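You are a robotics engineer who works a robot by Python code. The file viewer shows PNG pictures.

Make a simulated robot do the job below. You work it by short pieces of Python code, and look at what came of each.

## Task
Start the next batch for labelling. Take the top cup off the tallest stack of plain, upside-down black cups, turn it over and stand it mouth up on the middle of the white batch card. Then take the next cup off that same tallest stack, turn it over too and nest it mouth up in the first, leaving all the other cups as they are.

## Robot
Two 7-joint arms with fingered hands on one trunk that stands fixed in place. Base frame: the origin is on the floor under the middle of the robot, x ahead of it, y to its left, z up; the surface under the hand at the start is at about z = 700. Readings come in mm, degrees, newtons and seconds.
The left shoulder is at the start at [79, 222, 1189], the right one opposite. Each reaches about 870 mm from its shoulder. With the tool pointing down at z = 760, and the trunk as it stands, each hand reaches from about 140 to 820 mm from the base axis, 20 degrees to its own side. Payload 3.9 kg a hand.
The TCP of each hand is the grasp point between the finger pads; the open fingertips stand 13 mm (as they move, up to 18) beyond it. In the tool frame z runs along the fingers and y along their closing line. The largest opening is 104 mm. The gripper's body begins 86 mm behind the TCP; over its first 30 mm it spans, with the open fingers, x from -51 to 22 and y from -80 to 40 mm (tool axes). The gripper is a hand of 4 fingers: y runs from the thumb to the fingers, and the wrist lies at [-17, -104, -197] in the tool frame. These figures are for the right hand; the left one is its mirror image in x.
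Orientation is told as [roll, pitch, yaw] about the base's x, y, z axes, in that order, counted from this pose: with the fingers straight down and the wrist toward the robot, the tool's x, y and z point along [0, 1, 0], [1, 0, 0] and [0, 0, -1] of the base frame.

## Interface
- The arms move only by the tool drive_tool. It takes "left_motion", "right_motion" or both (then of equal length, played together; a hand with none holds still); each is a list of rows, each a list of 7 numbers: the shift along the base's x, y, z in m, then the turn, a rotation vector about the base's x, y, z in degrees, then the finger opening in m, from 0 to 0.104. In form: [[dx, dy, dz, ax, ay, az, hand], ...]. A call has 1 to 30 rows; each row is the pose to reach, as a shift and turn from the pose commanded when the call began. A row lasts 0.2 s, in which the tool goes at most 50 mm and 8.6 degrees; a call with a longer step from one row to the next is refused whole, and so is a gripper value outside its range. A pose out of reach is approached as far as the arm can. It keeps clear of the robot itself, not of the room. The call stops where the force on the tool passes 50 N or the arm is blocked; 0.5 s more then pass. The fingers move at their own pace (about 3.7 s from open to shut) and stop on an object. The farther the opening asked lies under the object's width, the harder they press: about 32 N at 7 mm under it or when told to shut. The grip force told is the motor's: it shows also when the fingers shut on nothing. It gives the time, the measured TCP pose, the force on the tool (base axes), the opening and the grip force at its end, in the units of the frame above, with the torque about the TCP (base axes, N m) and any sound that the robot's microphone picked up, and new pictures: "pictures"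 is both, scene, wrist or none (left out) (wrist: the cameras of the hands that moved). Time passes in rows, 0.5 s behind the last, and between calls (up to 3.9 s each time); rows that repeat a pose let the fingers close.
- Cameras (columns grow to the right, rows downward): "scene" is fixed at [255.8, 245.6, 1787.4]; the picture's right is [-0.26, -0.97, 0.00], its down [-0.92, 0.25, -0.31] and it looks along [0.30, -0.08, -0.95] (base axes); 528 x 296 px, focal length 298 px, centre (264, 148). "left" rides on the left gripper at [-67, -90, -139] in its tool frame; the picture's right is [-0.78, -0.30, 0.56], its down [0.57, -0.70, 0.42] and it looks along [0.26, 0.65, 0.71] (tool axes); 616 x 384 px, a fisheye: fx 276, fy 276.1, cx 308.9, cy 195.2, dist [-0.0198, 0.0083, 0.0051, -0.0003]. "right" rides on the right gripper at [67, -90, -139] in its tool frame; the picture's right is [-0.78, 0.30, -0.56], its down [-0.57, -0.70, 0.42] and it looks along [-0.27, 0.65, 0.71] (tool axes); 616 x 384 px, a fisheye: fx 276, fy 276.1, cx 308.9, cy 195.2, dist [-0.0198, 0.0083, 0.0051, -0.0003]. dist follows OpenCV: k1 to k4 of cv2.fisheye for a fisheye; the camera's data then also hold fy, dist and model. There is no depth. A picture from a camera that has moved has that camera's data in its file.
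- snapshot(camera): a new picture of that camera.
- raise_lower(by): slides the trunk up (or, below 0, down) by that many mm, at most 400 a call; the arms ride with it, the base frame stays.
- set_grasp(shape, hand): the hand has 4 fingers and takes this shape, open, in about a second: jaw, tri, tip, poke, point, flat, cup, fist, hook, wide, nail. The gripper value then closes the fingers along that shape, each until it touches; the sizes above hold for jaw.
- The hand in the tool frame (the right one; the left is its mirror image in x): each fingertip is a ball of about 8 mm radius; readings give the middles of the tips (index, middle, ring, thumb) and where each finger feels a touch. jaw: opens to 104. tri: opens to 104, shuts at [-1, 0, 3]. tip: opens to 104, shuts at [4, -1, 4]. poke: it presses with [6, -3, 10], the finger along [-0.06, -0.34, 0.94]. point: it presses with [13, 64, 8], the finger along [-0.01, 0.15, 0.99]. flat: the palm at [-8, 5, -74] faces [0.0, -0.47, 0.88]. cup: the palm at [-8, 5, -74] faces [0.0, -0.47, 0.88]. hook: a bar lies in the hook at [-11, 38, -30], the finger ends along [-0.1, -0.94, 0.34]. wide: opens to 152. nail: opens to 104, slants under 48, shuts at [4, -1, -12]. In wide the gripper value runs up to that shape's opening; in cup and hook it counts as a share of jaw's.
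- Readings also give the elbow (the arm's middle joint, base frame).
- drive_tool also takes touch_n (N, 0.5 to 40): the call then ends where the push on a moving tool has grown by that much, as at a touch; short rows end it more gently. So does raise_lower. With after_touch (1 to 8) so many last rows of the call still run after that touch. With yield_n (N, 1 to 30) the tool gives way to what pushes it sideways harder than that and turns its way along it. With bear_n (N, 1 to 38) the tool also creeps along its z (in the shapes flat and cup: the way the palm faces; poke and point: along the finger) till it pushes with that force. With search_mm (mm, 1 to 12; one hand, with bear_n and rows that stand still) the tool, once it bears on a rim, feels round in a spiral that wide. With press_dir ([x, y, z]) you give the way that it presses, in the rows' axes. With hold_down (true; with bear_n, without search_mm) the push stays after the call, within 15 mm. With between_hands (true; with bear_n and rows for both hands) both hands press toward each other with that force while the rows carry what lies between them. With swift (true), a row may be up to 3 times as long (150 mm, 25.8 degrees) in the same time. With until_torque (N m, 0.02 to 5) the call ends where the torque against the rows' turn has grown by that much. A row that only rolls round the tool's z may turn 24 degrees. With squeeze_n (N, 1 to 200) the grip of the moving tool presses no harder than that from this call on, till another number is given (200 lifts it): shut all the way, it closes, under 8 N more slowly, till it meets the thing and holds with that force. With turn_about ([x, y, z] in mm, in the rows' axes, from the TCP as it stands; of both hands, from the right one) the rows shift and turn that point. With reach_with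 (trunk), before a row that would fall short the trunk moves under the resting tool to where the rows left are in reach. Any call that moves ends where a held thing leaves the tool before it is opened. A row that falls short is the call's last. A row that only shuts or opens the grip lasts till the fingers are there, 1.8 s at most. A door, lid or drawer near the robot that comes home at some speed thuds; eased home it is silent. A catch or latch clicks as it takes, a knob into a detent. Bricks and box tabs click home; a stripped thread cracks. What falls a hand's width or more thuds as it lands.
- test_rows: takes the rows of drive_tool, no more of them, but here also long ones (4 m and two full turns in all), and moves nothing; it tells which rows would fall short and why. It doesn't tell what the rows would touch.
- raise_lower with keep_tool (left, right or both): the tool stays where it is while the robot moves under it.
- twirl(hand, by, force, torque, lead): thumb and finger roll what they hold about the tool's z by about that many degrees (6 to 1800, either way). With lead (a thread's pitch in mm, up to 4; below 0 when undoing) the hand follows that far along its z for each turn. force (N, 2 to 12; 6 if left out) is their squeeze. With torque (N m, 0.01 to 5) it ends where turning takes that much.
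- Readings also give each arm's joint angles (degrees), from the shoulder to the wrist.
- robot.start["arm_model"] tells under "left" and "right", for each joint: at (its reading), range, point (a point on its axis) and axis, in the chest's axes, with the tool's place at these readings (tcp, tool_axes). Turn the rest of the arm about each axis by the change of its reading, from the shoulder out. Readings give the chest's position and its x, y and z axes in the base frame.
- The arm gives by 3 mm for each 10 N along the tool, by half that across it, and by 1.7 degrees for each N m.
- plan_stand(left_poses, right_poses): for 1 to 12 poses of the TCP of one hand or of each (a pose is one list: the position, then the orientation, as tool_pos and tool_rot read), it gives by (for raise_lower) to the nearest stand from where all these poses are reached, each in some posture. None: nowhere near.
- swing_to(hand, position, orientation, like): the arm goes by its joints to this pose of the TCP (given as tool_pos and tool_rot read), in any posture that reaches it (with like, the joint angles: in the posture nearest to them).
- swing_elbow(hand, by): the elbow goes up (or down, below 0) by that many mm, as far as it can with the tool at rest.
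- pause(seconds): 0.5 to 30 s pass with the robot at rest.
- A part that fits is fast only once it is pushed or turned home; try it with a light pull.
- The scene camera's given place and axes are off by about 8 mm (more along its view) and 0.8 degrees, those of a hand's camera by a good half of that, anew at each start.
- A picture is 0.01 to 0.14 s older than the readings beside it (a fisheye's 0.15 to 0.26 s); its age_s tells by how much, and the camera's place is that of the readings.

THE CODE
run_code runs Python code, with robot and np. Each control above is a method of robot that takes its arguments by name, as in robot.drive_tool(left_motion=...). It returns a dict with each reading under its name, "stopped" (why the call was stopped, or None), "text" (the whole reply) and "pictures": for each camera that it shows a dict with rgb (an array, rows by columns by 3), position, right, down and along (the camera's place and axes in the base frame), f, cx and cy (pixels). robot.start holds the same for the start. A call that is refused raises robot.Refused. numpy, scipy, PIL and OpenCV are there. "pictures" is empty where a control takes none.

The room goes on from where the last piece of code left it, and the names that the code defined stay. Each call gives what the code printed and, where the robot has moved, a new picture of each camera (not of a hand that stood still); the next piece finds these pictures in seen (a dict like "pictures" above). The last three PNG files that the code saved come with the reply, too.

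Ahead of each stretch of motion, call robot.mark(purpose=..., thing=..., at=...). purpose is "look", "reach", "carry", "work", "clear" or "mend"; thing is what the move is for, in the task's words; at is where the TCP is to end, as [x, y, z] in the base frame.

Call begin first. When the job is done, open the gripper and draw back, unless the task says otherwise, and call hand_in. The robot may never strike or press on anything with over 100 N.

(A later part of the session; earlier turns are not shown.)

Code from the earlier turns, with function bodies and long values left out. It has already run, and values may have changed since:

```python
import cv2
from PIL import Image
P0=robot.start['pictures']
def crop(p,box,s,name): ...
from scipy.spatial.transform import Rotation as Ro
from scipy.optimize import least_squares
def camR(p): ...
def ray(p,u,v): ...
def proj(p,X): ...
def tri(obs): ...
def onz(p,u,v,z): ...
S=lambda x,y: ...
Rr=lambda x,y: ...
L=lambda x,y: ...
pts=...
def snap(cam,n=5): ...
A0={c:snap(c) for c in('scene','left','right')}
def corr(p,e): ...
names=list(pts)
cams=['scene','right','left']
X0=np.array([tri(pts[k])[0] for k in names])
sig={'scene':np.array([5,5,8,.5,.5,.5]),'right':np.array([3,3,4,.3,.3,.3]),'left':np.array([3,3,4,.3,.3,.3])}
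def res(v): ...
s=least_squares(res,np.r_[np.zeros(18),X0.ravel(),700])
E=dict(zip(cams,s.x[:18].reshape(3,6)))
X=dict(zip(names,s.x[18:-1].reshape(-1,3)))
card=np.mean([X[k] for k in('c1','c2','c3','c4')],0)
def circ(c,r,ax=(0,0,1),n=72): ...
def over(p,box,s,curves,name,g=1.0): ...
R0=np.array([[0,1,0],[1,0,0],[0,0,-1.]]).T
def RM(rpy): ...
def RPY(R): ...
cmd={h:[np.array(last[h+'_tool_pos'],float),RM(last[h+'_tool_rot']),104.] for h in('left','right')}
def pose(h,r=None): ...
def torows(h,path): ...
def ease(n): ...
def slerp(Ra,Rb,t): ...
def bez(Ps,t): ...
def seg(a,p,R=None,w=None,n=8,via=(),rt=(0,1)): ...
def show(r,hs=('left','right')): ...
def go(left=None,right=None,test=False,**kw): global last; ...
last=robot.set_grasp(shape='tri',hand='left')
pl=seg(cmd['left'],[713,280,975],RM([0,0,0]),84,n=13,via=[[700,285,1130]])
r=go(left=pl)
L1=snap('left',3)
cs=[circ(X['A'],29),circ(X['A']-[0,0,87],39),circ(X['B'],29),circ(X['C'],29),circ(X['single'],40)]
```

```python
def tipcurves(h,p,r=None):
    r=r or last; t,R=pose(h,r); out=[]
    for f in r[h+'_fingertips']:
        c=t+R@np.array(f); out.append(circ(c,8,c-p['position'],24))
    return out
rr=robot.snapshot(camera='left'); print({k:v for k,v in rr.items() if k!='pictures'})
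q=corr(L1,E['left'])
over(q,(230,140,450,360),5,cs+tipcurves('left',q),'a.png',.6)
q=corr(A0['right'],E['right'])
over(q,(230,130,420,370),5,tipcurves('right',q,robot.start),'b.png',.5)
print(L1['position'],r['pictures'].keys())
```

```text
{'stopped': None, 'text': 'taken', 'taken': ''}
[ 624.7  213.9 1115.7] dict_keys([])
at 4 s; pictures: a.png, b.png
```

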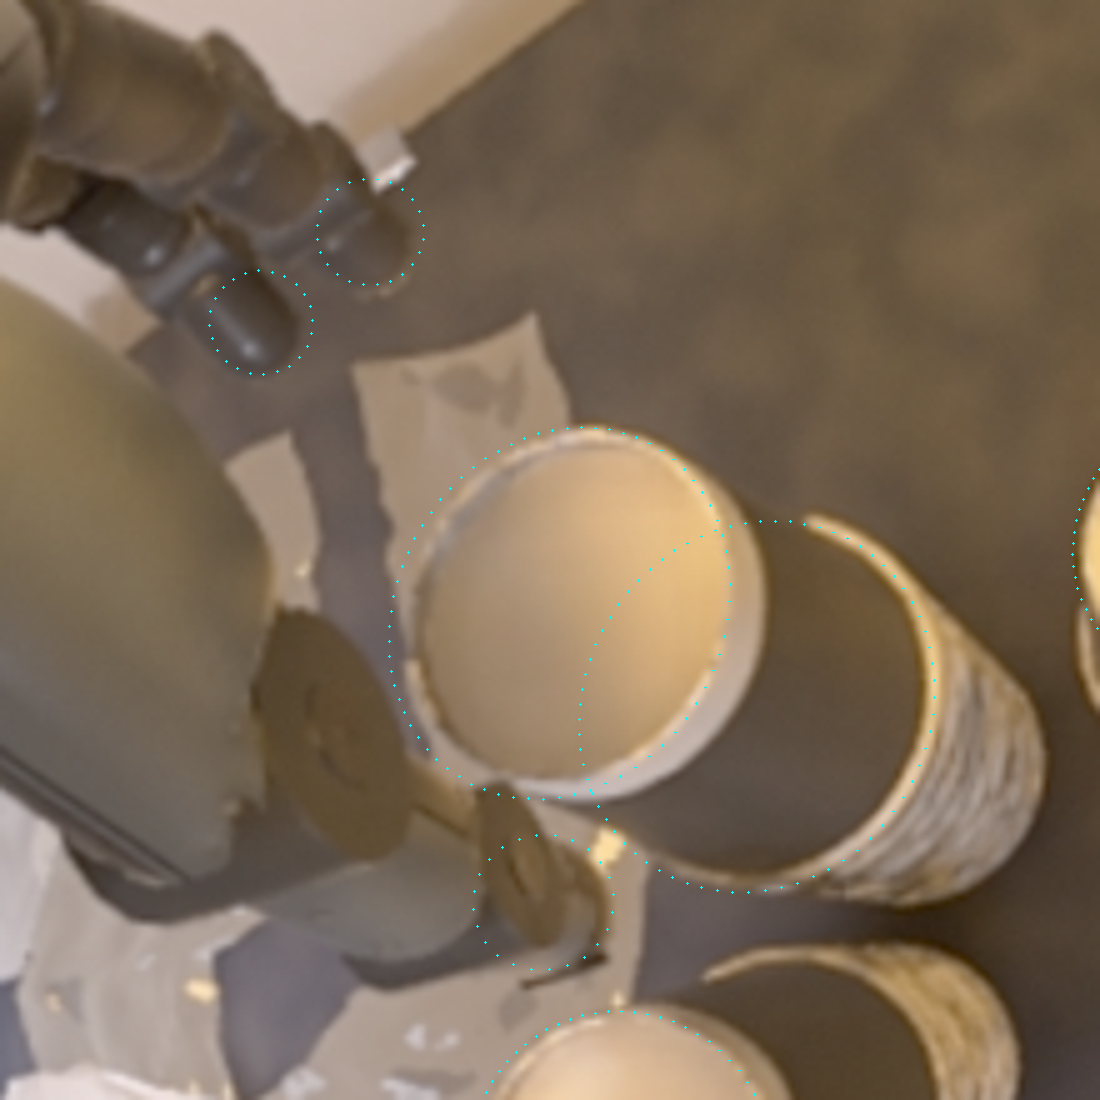

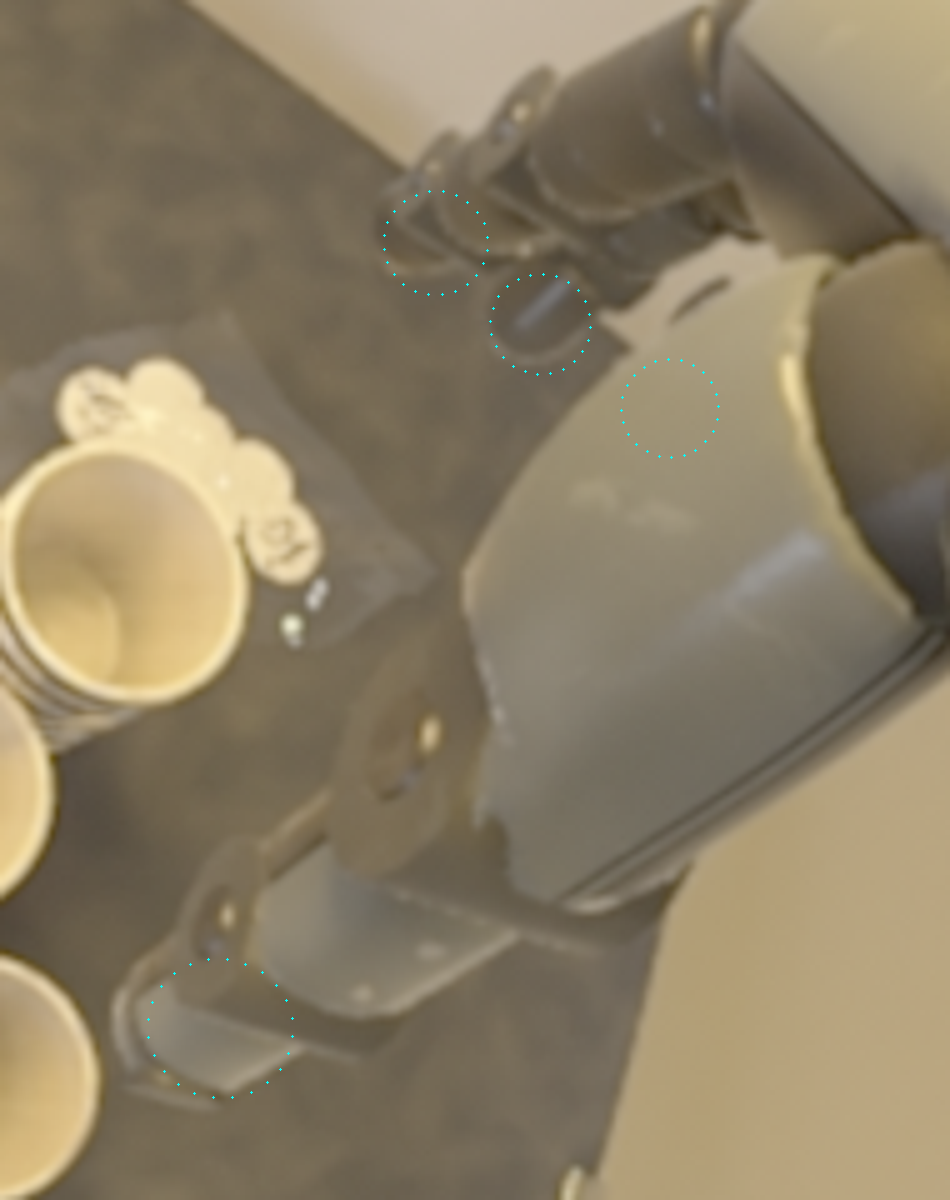

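```python
pl=seg(cmd['left'],[713,278.5,928.5],None,76,n=5)
r=go(left=pl)
err=pose('left')[0]-[713.8,279,929]; print(err)
if np.abs(err).max()<2 and not r['stopped']:
    r=go(left=[[cmd['left'][0],cmd['left'][1],0]]*2,squeeze_n=5)
```

```text
clock: 5.6
left_tool_pos: [712.7, 276.8, 929.2]
left_tool_rot: [0.0, -0.1, 0.0]
left_wrist_force: [0.1, -0.2, -0.3]
left_moment: [-0.02, -0.01, -0.02]
left_width: 77.0
left_grasp_force: 0.0
left_shape: tri
left_fingertips: [[-11.7, 44.7, 3.8], [11.2, 45.0, 4.1], [29.8, -7.4, -54.3], [0.6, -45.9, 2.9]]
left_joint angles: [44.4, 49.9, -38.0, 85.7, 43.9, -65.6, 35.8]
left_elbow: [276.3, 402.5, 1076.8]
right_tool_pos: [534.7, -50.9, 1125.8]
right_tool_rot: [-0.1, 0.0, 0.1]
right_wrist_force: [0.4, 0.2, -0.7]
right_moment: [0.01, 0.0, 0.02]
right_width: 103.6
right_grasp_force: 0.1
right_shape: jaw
right_fingertips: [[12.0, 59.0, 2.9], [-10.2, 60.0, 3.9], [-34.9, 60.2, -0.4], [0.2, -60.5, 0.8]]
right_joint angles: [81.9, 57.5, -50.5, 106.0, -112.8, 92.6, -118.4]
right_elbow: [326.3, -385.1, 1242.4]
left joints allow a turn about the tool's z of: [70.0, -100.0]
trunk travel left (down, up): [-640.0, 300.0]
chest position: [-0.7, -0.5, 1186.5]
chest axes: [[1.0, 0.0, -0.0002], [0.0, 1.0, 0.0], [0.0002, 0.0, 1.0]]
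[-1.1 -2.2  0.2]
at 6 s; pictures: scene, left
```

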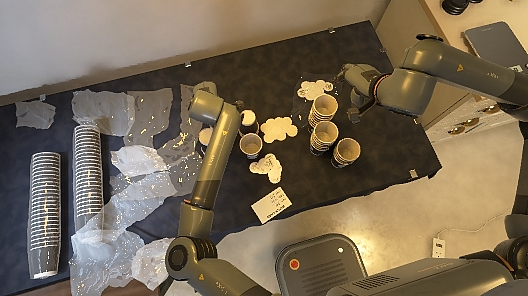

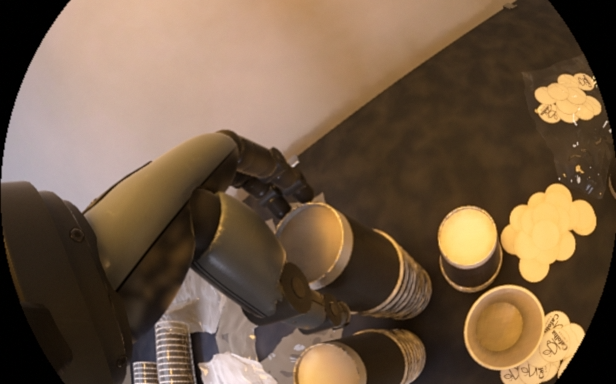

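```python
L2=snap('left',3); q=corr(L2,E['left'])
At=np.array([713.8,279,937.5])
cs=[circ(At,27.7),circ(At-[0,0,87],39),circ(At-[0,0,87+16.4],39),circ(X['B'],28),circ(X['C'],28),circ(X['single'],40)]
over(q,(230,140,450,360),5,cs+tipcurves('left',q),'a.png',.6)
print(L2['position'])
```

```text
[ 622.9  212.1 1068.1]
at 6 s; pictures: a.png
```

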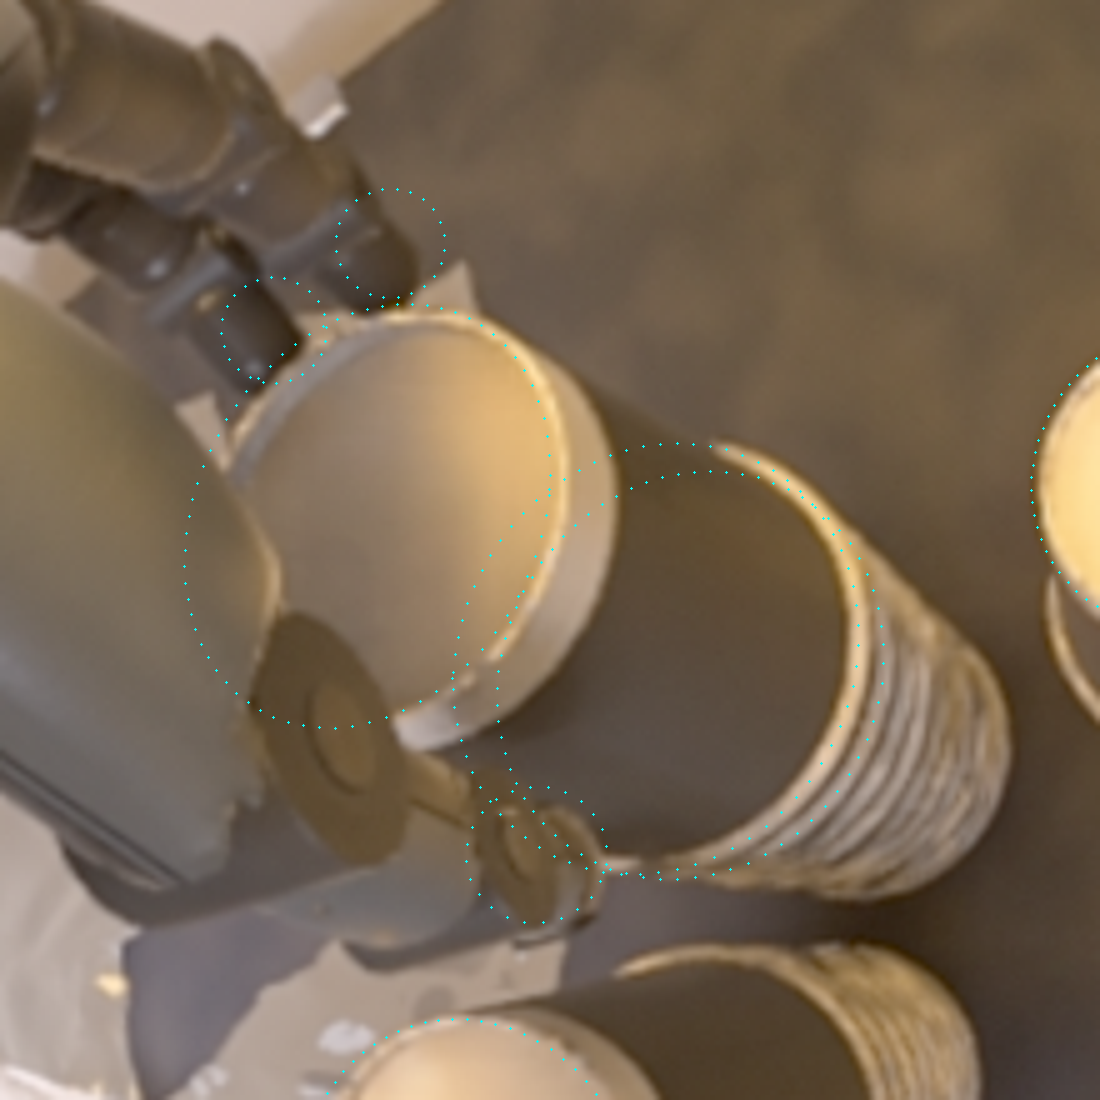

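```python
r=go(left=[[cmd['left'][0],cmd['left'][1],0]]*1,squeeze_n=5)
```

```text
clock: 7.3
left_tool_pos: [712.9, 277.3, 929.5]
left_tool_rot: [0.0, -0.1, 0.0]
left_wrist_force: [-0.2, 0.7, 1.2]
left_mean force: [0.28, 0.03, 0.17]
left_moment: [-0.02, 0.03, -0.01]
left_width: 52.0
left_grasp_force: 5.0
left_shape: tri
left_fingertips: [[-10.7, 33.7, 3.7], [11.3, 33.1, 4.5], [29.7, -6.6, -59.6], [0.7, -34.7, 3.6]]
left_touch: [[-8.0, 29.3, 5.1], [9.7, 27.1, 3.9], -, [0.3, -28.2, 4.4]]
left_joint angles: [44.4, 49.9, -37.9, 85.6, 44.0, -65.6, 35.7]
left_elbow: [280.7, 405.9, 1079.2]
right_tool_pos: [534.7, -51.0, 1125.8]
right_tool_rot: [-0.1, 0.0, 0.1]
right_wrist_force: [-0.2, -0.2, -0.1]
right_mean force: [0.1, 0.07, -0.01]
right_moment: [-0.01, -0.01, 0.03]
right_width: 103.6
right_grasp_force: 0.0
right_shape: jaw
right_fingertips: [[12.0, 59.0, 2.9], [-10.2, 60.0, 3.9], [-34.9, 60.2, -0.4], [0.2, -60.5, 0.8]]
right_joint angles: [81.9, 57.5, -50.5, 106.0, -112.8, 92.6, -118.4]
right_elbow: [326.3, -385.1, 1242.4]
left joints allow a turn about the tool's z of: [70.0, -100.0]
trunk travel left (down, up): [-640.0, 300.0]
chest position: [-0.7, -0.6, 1186.5]
chest axes: [[1.0, 0.0, -0.0001], [0.0, 1.0, 0.0], [0.0001, 0.0, 1.0]]
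at 7 s; pictures: scene, left
```

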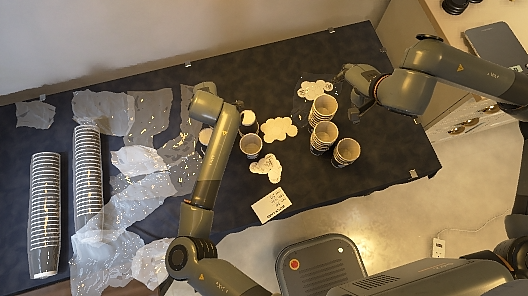

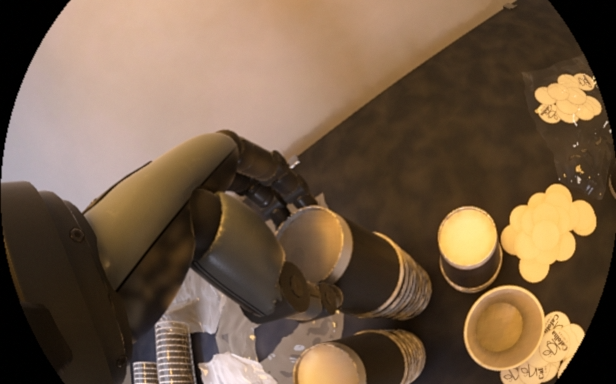

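```python
Rb=snap('right',2)
robot.mark(purpose='carry',thing='top cup, off the tallest stack',at=[713,278,1030])
r=go(left=seg(cmd['left'],cmd['left'][0]+[0,0,40],n=7))
Ra=snap('right',2)
im=np.hstack([Rb['rgb'][10:200,50:190],Ra['rgb'][10:200,50:190]]).astype(np.uint8)
Image.fromarray(im).resize((280*5,190*5),Image.BICUBIC).save('a.png')
```

```text
clock: 9.2
left_tool_pos: [711.5, 278.6, 966.2]
left_tool_rot: [0.0, -0.1, 0.0]
left_wrist_force: [-0.2, -0.5, -0.3]
left_moment: [-0.03, 0.02, 0.0]
left_width: 50.3
left_grasp_force: 4.4
left_shape: tri
left_fingertips: [[-10.1, 33.1, 4.0], [11.2, 31.7, 4.1], [30.2, -4.6, -62.2], [0.0, -34.1, 3.1]]
left_touch: [[-8.1, 26.5, 4.9], [8.7, 26.1, 3.4], -, [-0.6, -26.9, 3.9]]
left_joint angles: [47.1, 52.3, -37.2, 87.7, 47.1, -69.0, 35.8]
left_elbow: [282.1, 413.2, 1093.1]
right_tool_pos: [534.8, -50.9, 1125.8]
right_tool_rot: [-0.1, 0.0, 0.1]
right_wrist_force: [0.2, -0.2, 0.5]
right_moment: [0.01, 0.01, 0.03]
right_width: 103.6
right_grasp_force: 0.1
right_shape: jaw
right_fingertips: [[12.0, 59.0, 2.9], [-10.2, 60.0, 3.9], [-34.9, 60.2, -0.4], [0.2, -60.5, 0.8]]
right_joint angles: [81.9, 57.5, -50.5, 106.0, -112.8, 92.6, -118.4]
right_elbow: [327.1, -385.3, 1239.4]
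left joints allow a turn about the tool's z of: [70.0, -100.0]
trunk travel left (down, up): [-640.0, 300.0]
chest position: [-0.6, -0.6, 1186.4]
chest axes: [[1.0, 0.0, -0.0002], [0.0, 1.0, 0.0], [0.0002, 0.0, 1.0]]
at 9 s; pictures: scene, left, a.png
```

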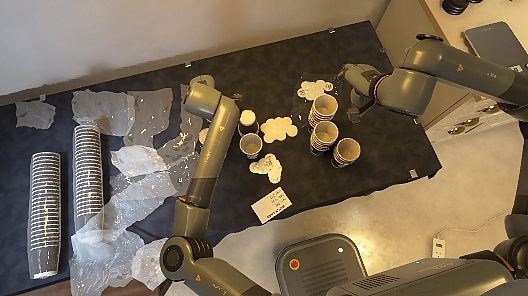

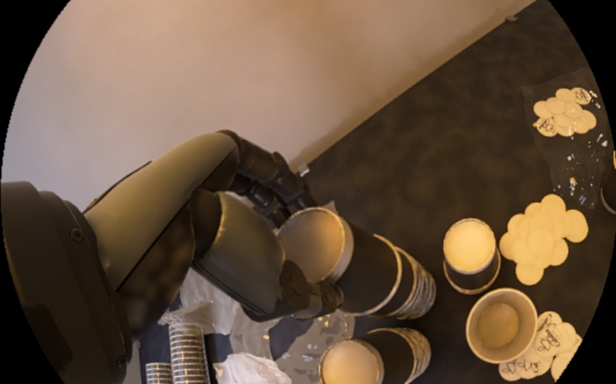

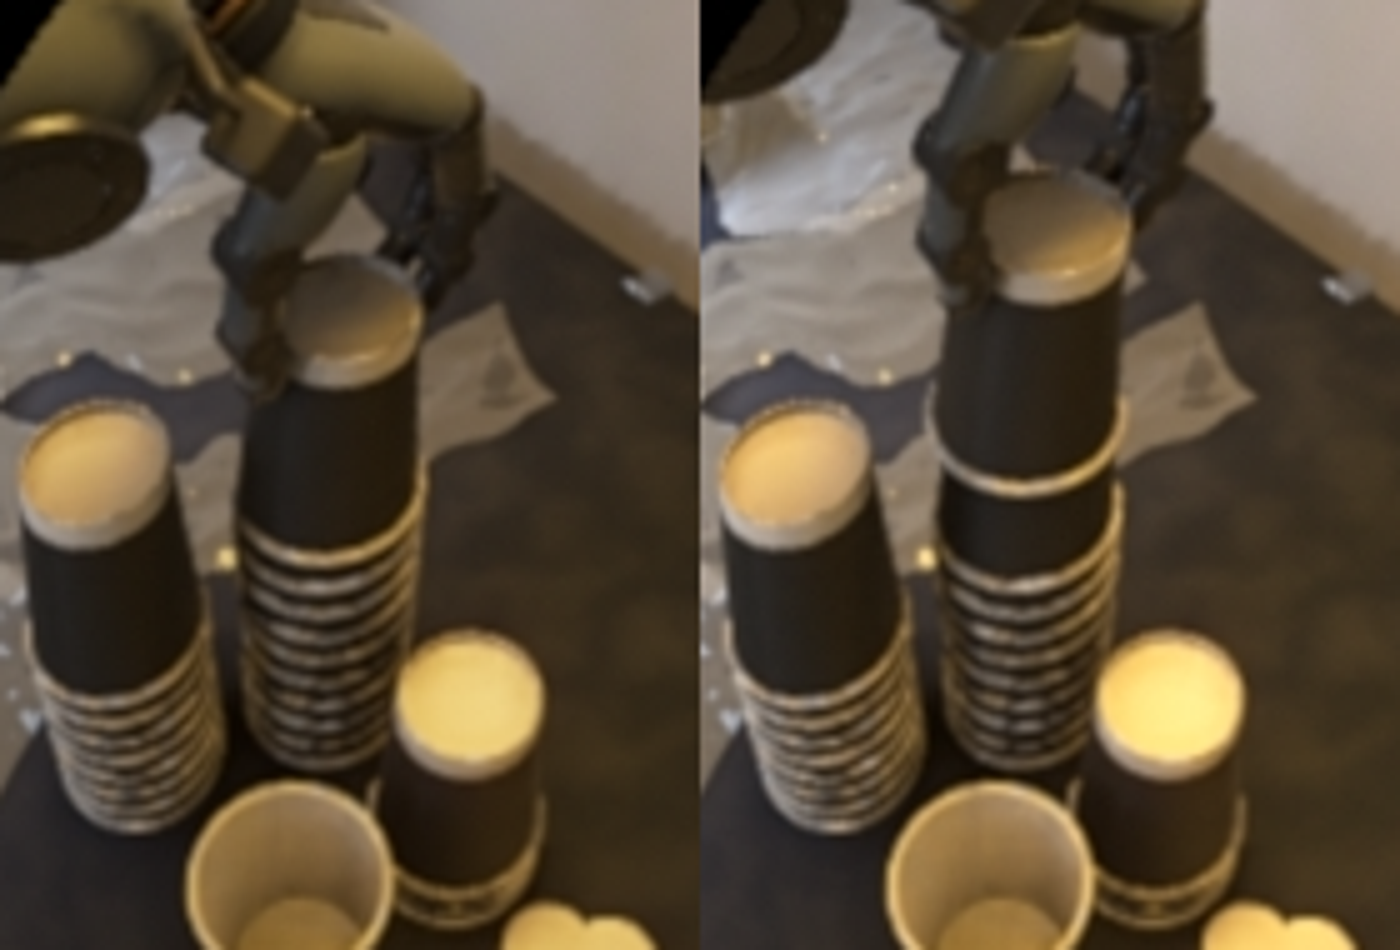

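```python
HL=np.array([500,210,1020.]); RL=RM([-90,0,0]); RR=RM([90,0,0])
def carry_left(zclear,n=16):
    a=cmd['left']; p=a[0].copy(); out=[]
    z=p[2]; step=6
    while z<zclear:
        z+=step; step=min(step+5,20); out.append([np.array([p[0],p[1],z]),a[1],0])
    b=out[-1]
    v=np.minimum(np.arange(n,0,-1),3.); ts=np.cumsum(v)/v.sum(); es=ease(n)
    for t,e in zip(ts,es):
        out.append([bez([b[0],b[0]+[0,0,60],HL+[60,20,40],HL],t),slerp(a[1],RL,e),0])
    return out
pl=carry_left(1020); print(len(pl))
for p,R,w in pl: print(p,RPY(R),'rim low',(p+R[:,2]*82)[2]-40*np.hypot(*R[:2,2]))
pr=seg(cmd['right'],HL+[0,-125,0],RR,104,n=len(pl))
go(left=pl,right=pr,test=True)
for yaw in(0,30,60):
    go(left=[pl[-1],pl[-1],[HL+[0,60,0],RL,80],[np.array([713,278,975.]),RM([0,0,0]),80],[np.array([713,278,975.]),RM([0,0,0]),80]],
       right=[pr[-1],[HL+[0,-77,0],RR,104],[HL+[0,-77,0],RR,0],[np.array([392,179,880.]),RM([0,0,yaw]),0],[np.array([392,179,785.]),RM([0,0,yaw]),0]],test=True)
```

```text
20
[713.  278.5 974.5] [0. 0. 0.] rim low 892.5
[713.  278.5 985.5] [0. 0. 0.] rim low 903.5
[ 713.   278.5 1001.5] [0. 0. 0.] rim low 919.5
[ 713.   278.5 1021.5] [0. 0. 0.] rim low 939.5
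[ 711.03  277.88 1032.43] [-2.14  0.    0.  ] rim low 948.9936944362984
[ 705.42  276.1  1041.3 ] [-6.43  0.    0.  ] rim low 955.3396864112885
[ 696.61  273.3  1048.22] [-12.86   0.     0.  ] rim low 959.3790738428378
[ 685.02  269.61 1053.31] [-19.29   0.     0.  ] rim low 962.6984044365072
[ 671.11  265.19 1056.67] [-25.71   0.     0.  ] rim low 965.4318699339658
[ 655.3   260.15 1058.41] [-32.14   0.     0.  ] rim low 967.6993326026673
[ 638.04  254.64 1058.66] [-38.57   0.     0.  ] rim low 969.6062263632722
[ 619.76  248.79 1057.51] [-45.   0.   0.] rim low 971.243639361908
[ 600.9   242.75 1055.09] [-51.43   0.     0.  ] rim low 972.6885769488626
[ 581.89  236.65 1051.5 ] [-57.86   0.     0.  ] rim low 974.004401756611
[ 563.18  230.62 1046.86] [-64.29   0.     0.  ] rim low 975.2414453429302
[ 545.19  224.8  1041.28] [-70.71   0.     0.  ] rim low 976.4377837073416
[ 528.38  219.34 1034.86] [-77.14   0.     0.  ] rim low 977.6201669283093
[ 513.17  214.36 1027.73] [-83.57   0.     0.  ] rim low 978.8050912304657
[ 504.14  211.37 1022.64] [-87.86   0.     0.  ] rim low 979.60046177904
[ 500.  210. 1020.] [-90.   0.   0.] rim low 980.0
every row is in reach
left fingertips at the last pose, as now bent (base frame): [[533.0, 206.0, 1031.0], [532.0, 206.0, 1010.0], [495.0, 272.0, 991.0], [466.0, 207.0, 1021.0]]
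right fingertips at the last pose, as now bent (base frame): [[558.0, 88.0, 1033.0], [559.0, 89.0, 1010.0], [559.0, 85.0, 986.0], [439.0, 86.0, 1021.0]]
every row is in reach
left fingertips at the last pose, as now bent (base frame): [[746.0, 268.0, 972.0], [745.0, 289.0, 972.0], [708.0, 308.0, 1038.0], [679.0, 278.0, 973.0]]
right fingertips at the last pose, as now bent (base frame): [[450.0, 191.0, 783.0], [451.0, 168.0, 782.0], [451.0, 144.0, 786.0], [331.0, 179.0, 785.0]]
every row is in reach
left fingertips at the last pose, as now bent (base frame): [[746.0, 268.0, 972.0], [745.0, 289.0, 972.0], [708.0, 308.0, 1038.0], [679.0, 278.0, 973.0]]
right fingertips at the last pose, as now bent (base frame): [[436.0, 219.0, 783.0], [449.0, 199.0, 782.0], [461.0, 178.0, 786.0], [339.0, 149.0, 785.0]]
every row is in reach
left fingertips at the last pose, as now bent (base frame): [[746.0, 268.0, 972.0], [745.0, 289.0, 972.0], [708.0, 308.0, 1038.0], [679.0, 278.0, 973.0]]
right fingertips at the last pose, as now bent (base frame): [[411.0, 236.0, 783.0], [431.0, 225.0, 782.0], [452.0, 213.0, 786.0], [361.0, 127.0, 785.0]]
at 9 s; pictures: scene
```

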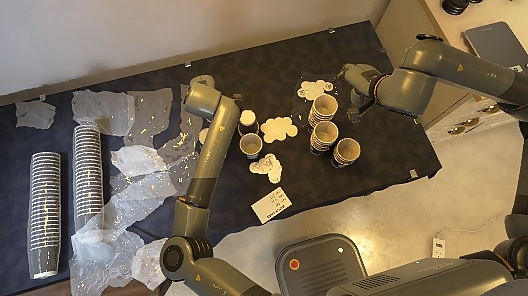

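```python
robot.mark(purpose='carry',thing='first cup, turned on its side toward the right hand',at=list(map(float,HL)))
last=robot.set_grasp(shape='tri',hand='right')
r=go(left=pl,right=pr)
L3=snap('left',2);R3=snap('right',2);S3=snap('scene',2)
def cupc(base,ax,H=89):
    ax=np.array(ax)/np.linalg.norm(ax)
    return [circ(base,27.7,ax),circ(base+ax*(H-1.5),39,ax)]
t,R=pose('left'); cs=cupc(t+R@[0,-.5,-8],R[:,2])
over(corr(L3,E['left']),(200,100,616,384),3,cs,'a.png',.6)
over(corr(R3,E['right']),(0,100,416,384),3,cs,'b.png',.6)
over(corr(S3,E['scene']),(190,90,350,220),7,cs,'c.png',.6)
```

```text
clock: 14.6
left_tool_pos: [499.6, 211.1, 1019.8]
left_tool_rot: [-89.8, -0.2, 0.2]
left_wrist_force: [0.3, 0.2, -0.1]
left_moment: [0.02, 0.04, 0.0]
left_width: 49.8
left_grasp_force: 5.1
left_shape: tri
left_fingertips: [[-10.1, 33.1, 4.0], [11.2, 31.7, 4.1], [30.2, -4.6, -62.2], [0.0, -34.1, 3.1]]
left_touch: [[-7.1, 26.5, 5.3], [9.2, 25.7, 3.5], -, [-0.1, -27.0, 3.5]]
left_joint angles: [-9.7, 31.2, 15.0, 119.9, 108.2, -55.2, 29.2]
left_elbow: [48.4, 379.0, 941.1]
right_tool_pos: [498.8, 83.4, 1020.4]
right_tool_rot: [90.0, 0.1, -0.2]
right_wrist_force: [0.1, 0.8, 0.2]
right_moment: [-0.02, -0.02, -0.03]
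right_width: 104.1
right_grasp_force: 0.1
right_shape: tri
right_fingertips: [[12.0, 59.0, 2.9], [-10.2, 60.0, 3.9], [-30.0, -7.2, -54.0], [0.2, -60.5, 0.8]]
right_joint angles: [27.1, 46.6, -45.9, 109.2, -125.8, 1.5, -92.7]
right_elbow: [219.7, -403.3, 1011.9]
left joints allow a turn about the tool's z of: [120.0, -170.0]
right joints allow a turn about the tool's z of: [360.0, -140.0]
trunk travel left (down, up): [-640.0, 300.0]
chest position: [-1.0, -0.5, 1185.8]
chest axes: [[1.0, 0.0, 0.0001], [0.0, 1.0, 0.0], [-0.0001, 0.0, 1.0]]
at 15 s; pictures: scene, right, left, a.png, b.png, c.png
```

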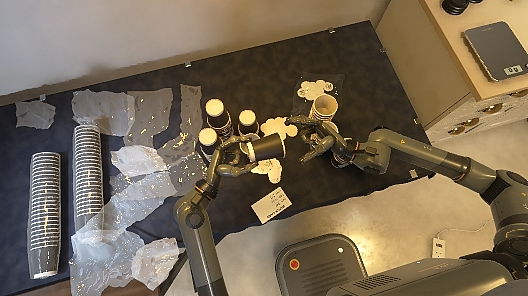

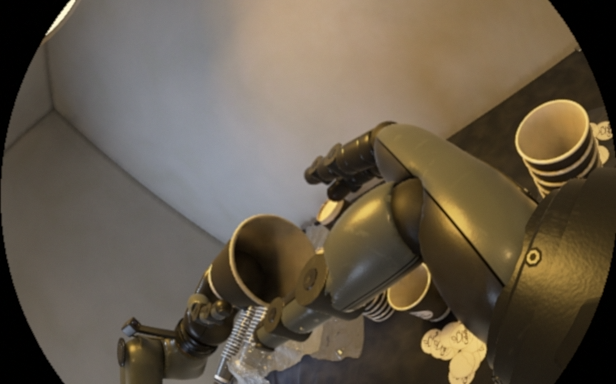

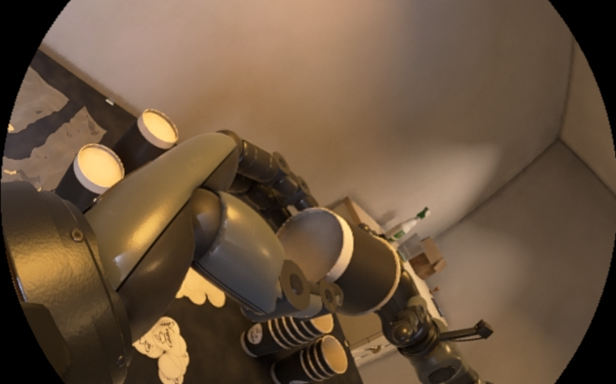

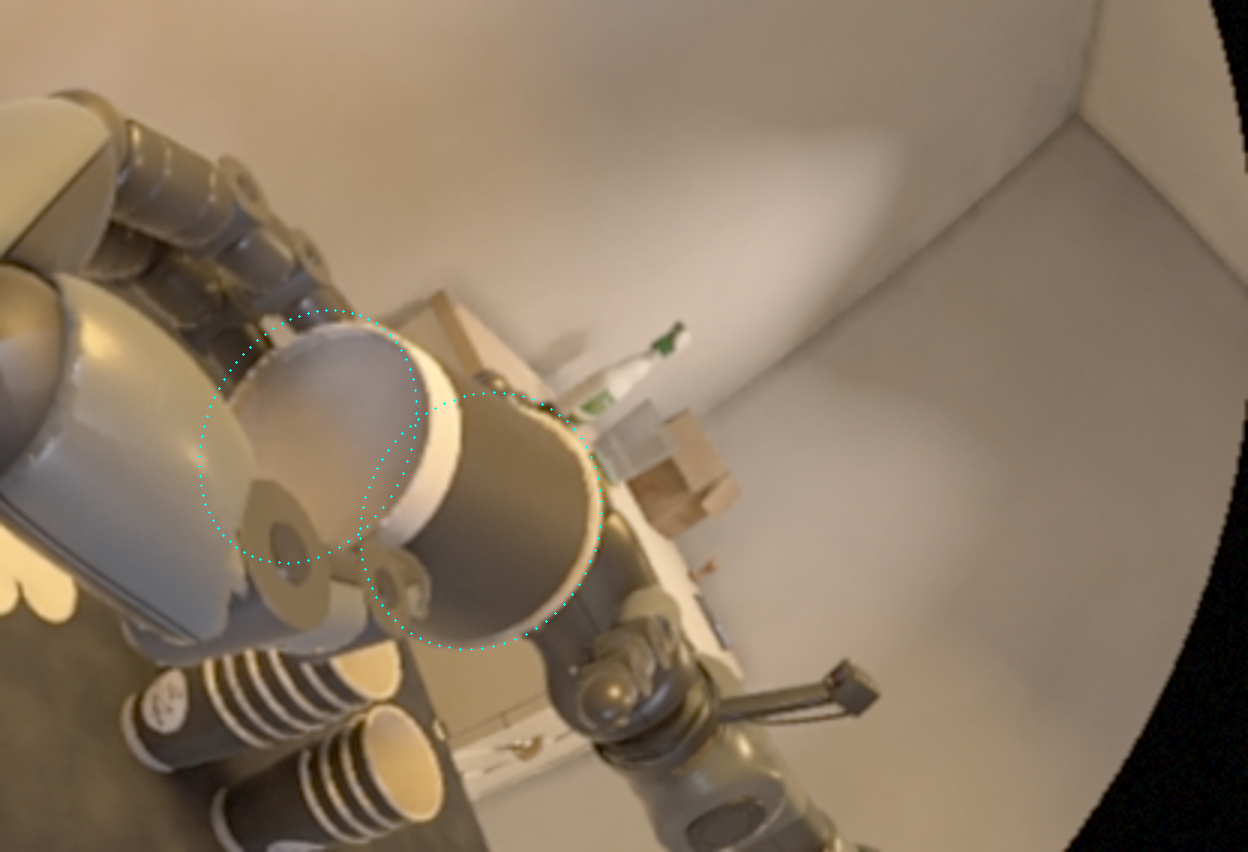

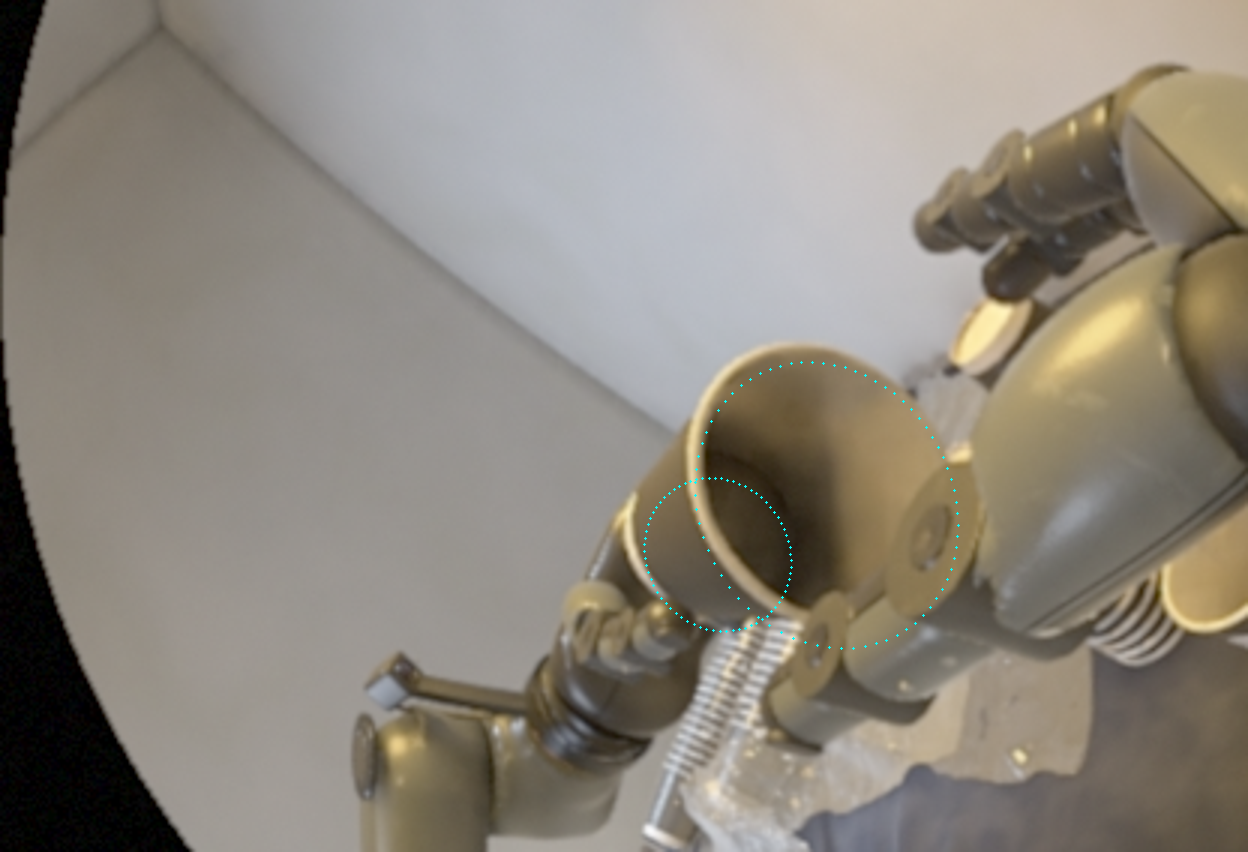

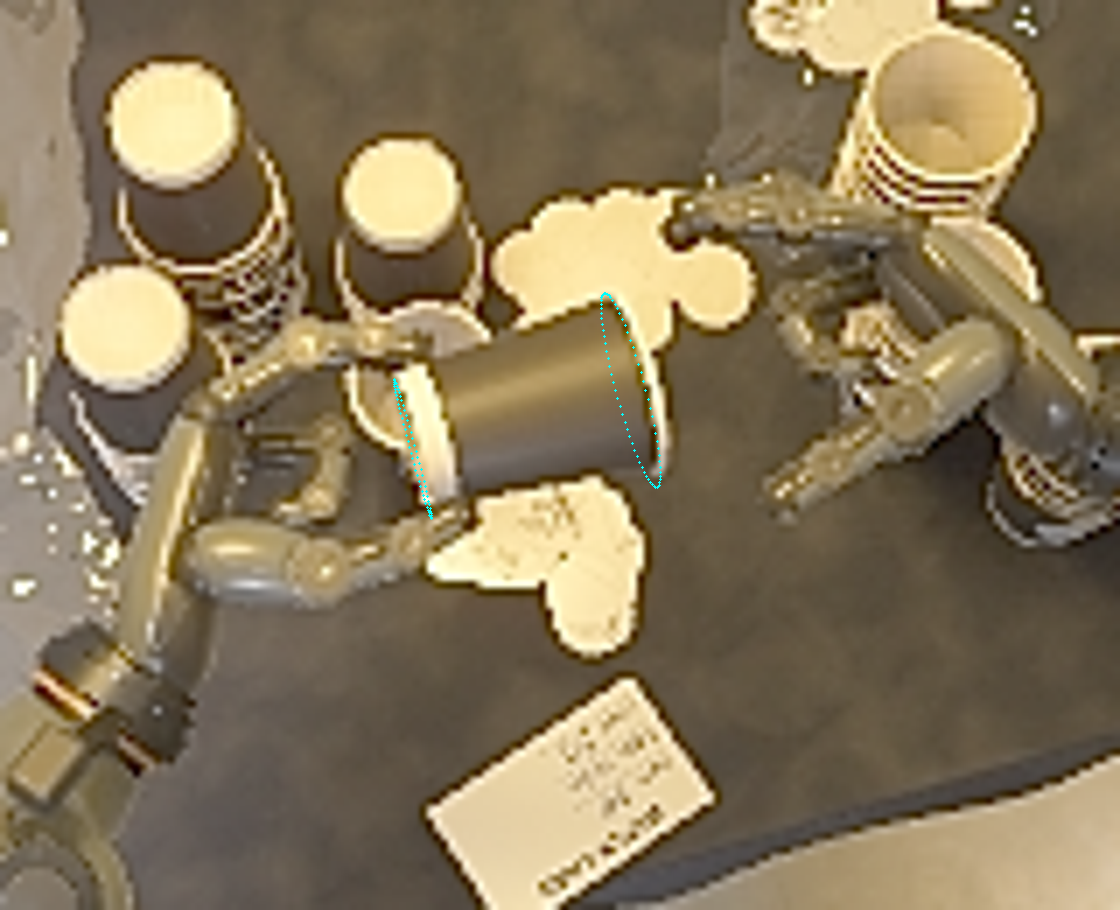

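```python
from scipy.ndimage import map_coordinates,gaussian_filter
def ridge(p,uv,w=3.):
    # uv: ordered pixel points of a closed curve; snap to brightest ridge along normal
    g=gaussian_filter(np.asarray(p['rgb'],float).mean(2),.6)
    T=np.roll(uv,-1,0)-np.roll(uv,1,0); N=np.c_[T[:,1],-T[:,0]]; N/=np.linalg.norm(N,axis=1)[:,None]
    s=np.arange(-w,w+.01,.1); out=[]
    for a,n in zip(uv,N):
        P=a+np.outer(s,n); v=map_coordinates(g,[P[:,1],P[:,0]],order=3,mode='nearest'); i=v.argmax()
        out.append([*P[i],v[i]-max(v[0],v[-1])])
    return np.array(out)
A2=At-[0,0,16.4]
allc=[circ(A2,27.7),circ(X['B'],27.7),circ(X['C'],27.7)]+[circ(X[k],39) for k in('single','U1','U2','U3')]
qR=corr(R3,E['right']); qL=corr(L3,E['left'])
over(qR,(366,70,616,340),5,allc,'a.png',.7)
over(qR,(100,140,360,384),5,cs+tipcurves('left',qR)+tipcurves('right',qR)+[circ(qL['position'],5)]+allc,'b.png',.6)
over(qL,(40,90,400,384),4,allc,'c.png',.7)
```

```text
at 15 s; pictures: a.png, b.png, c.png
```

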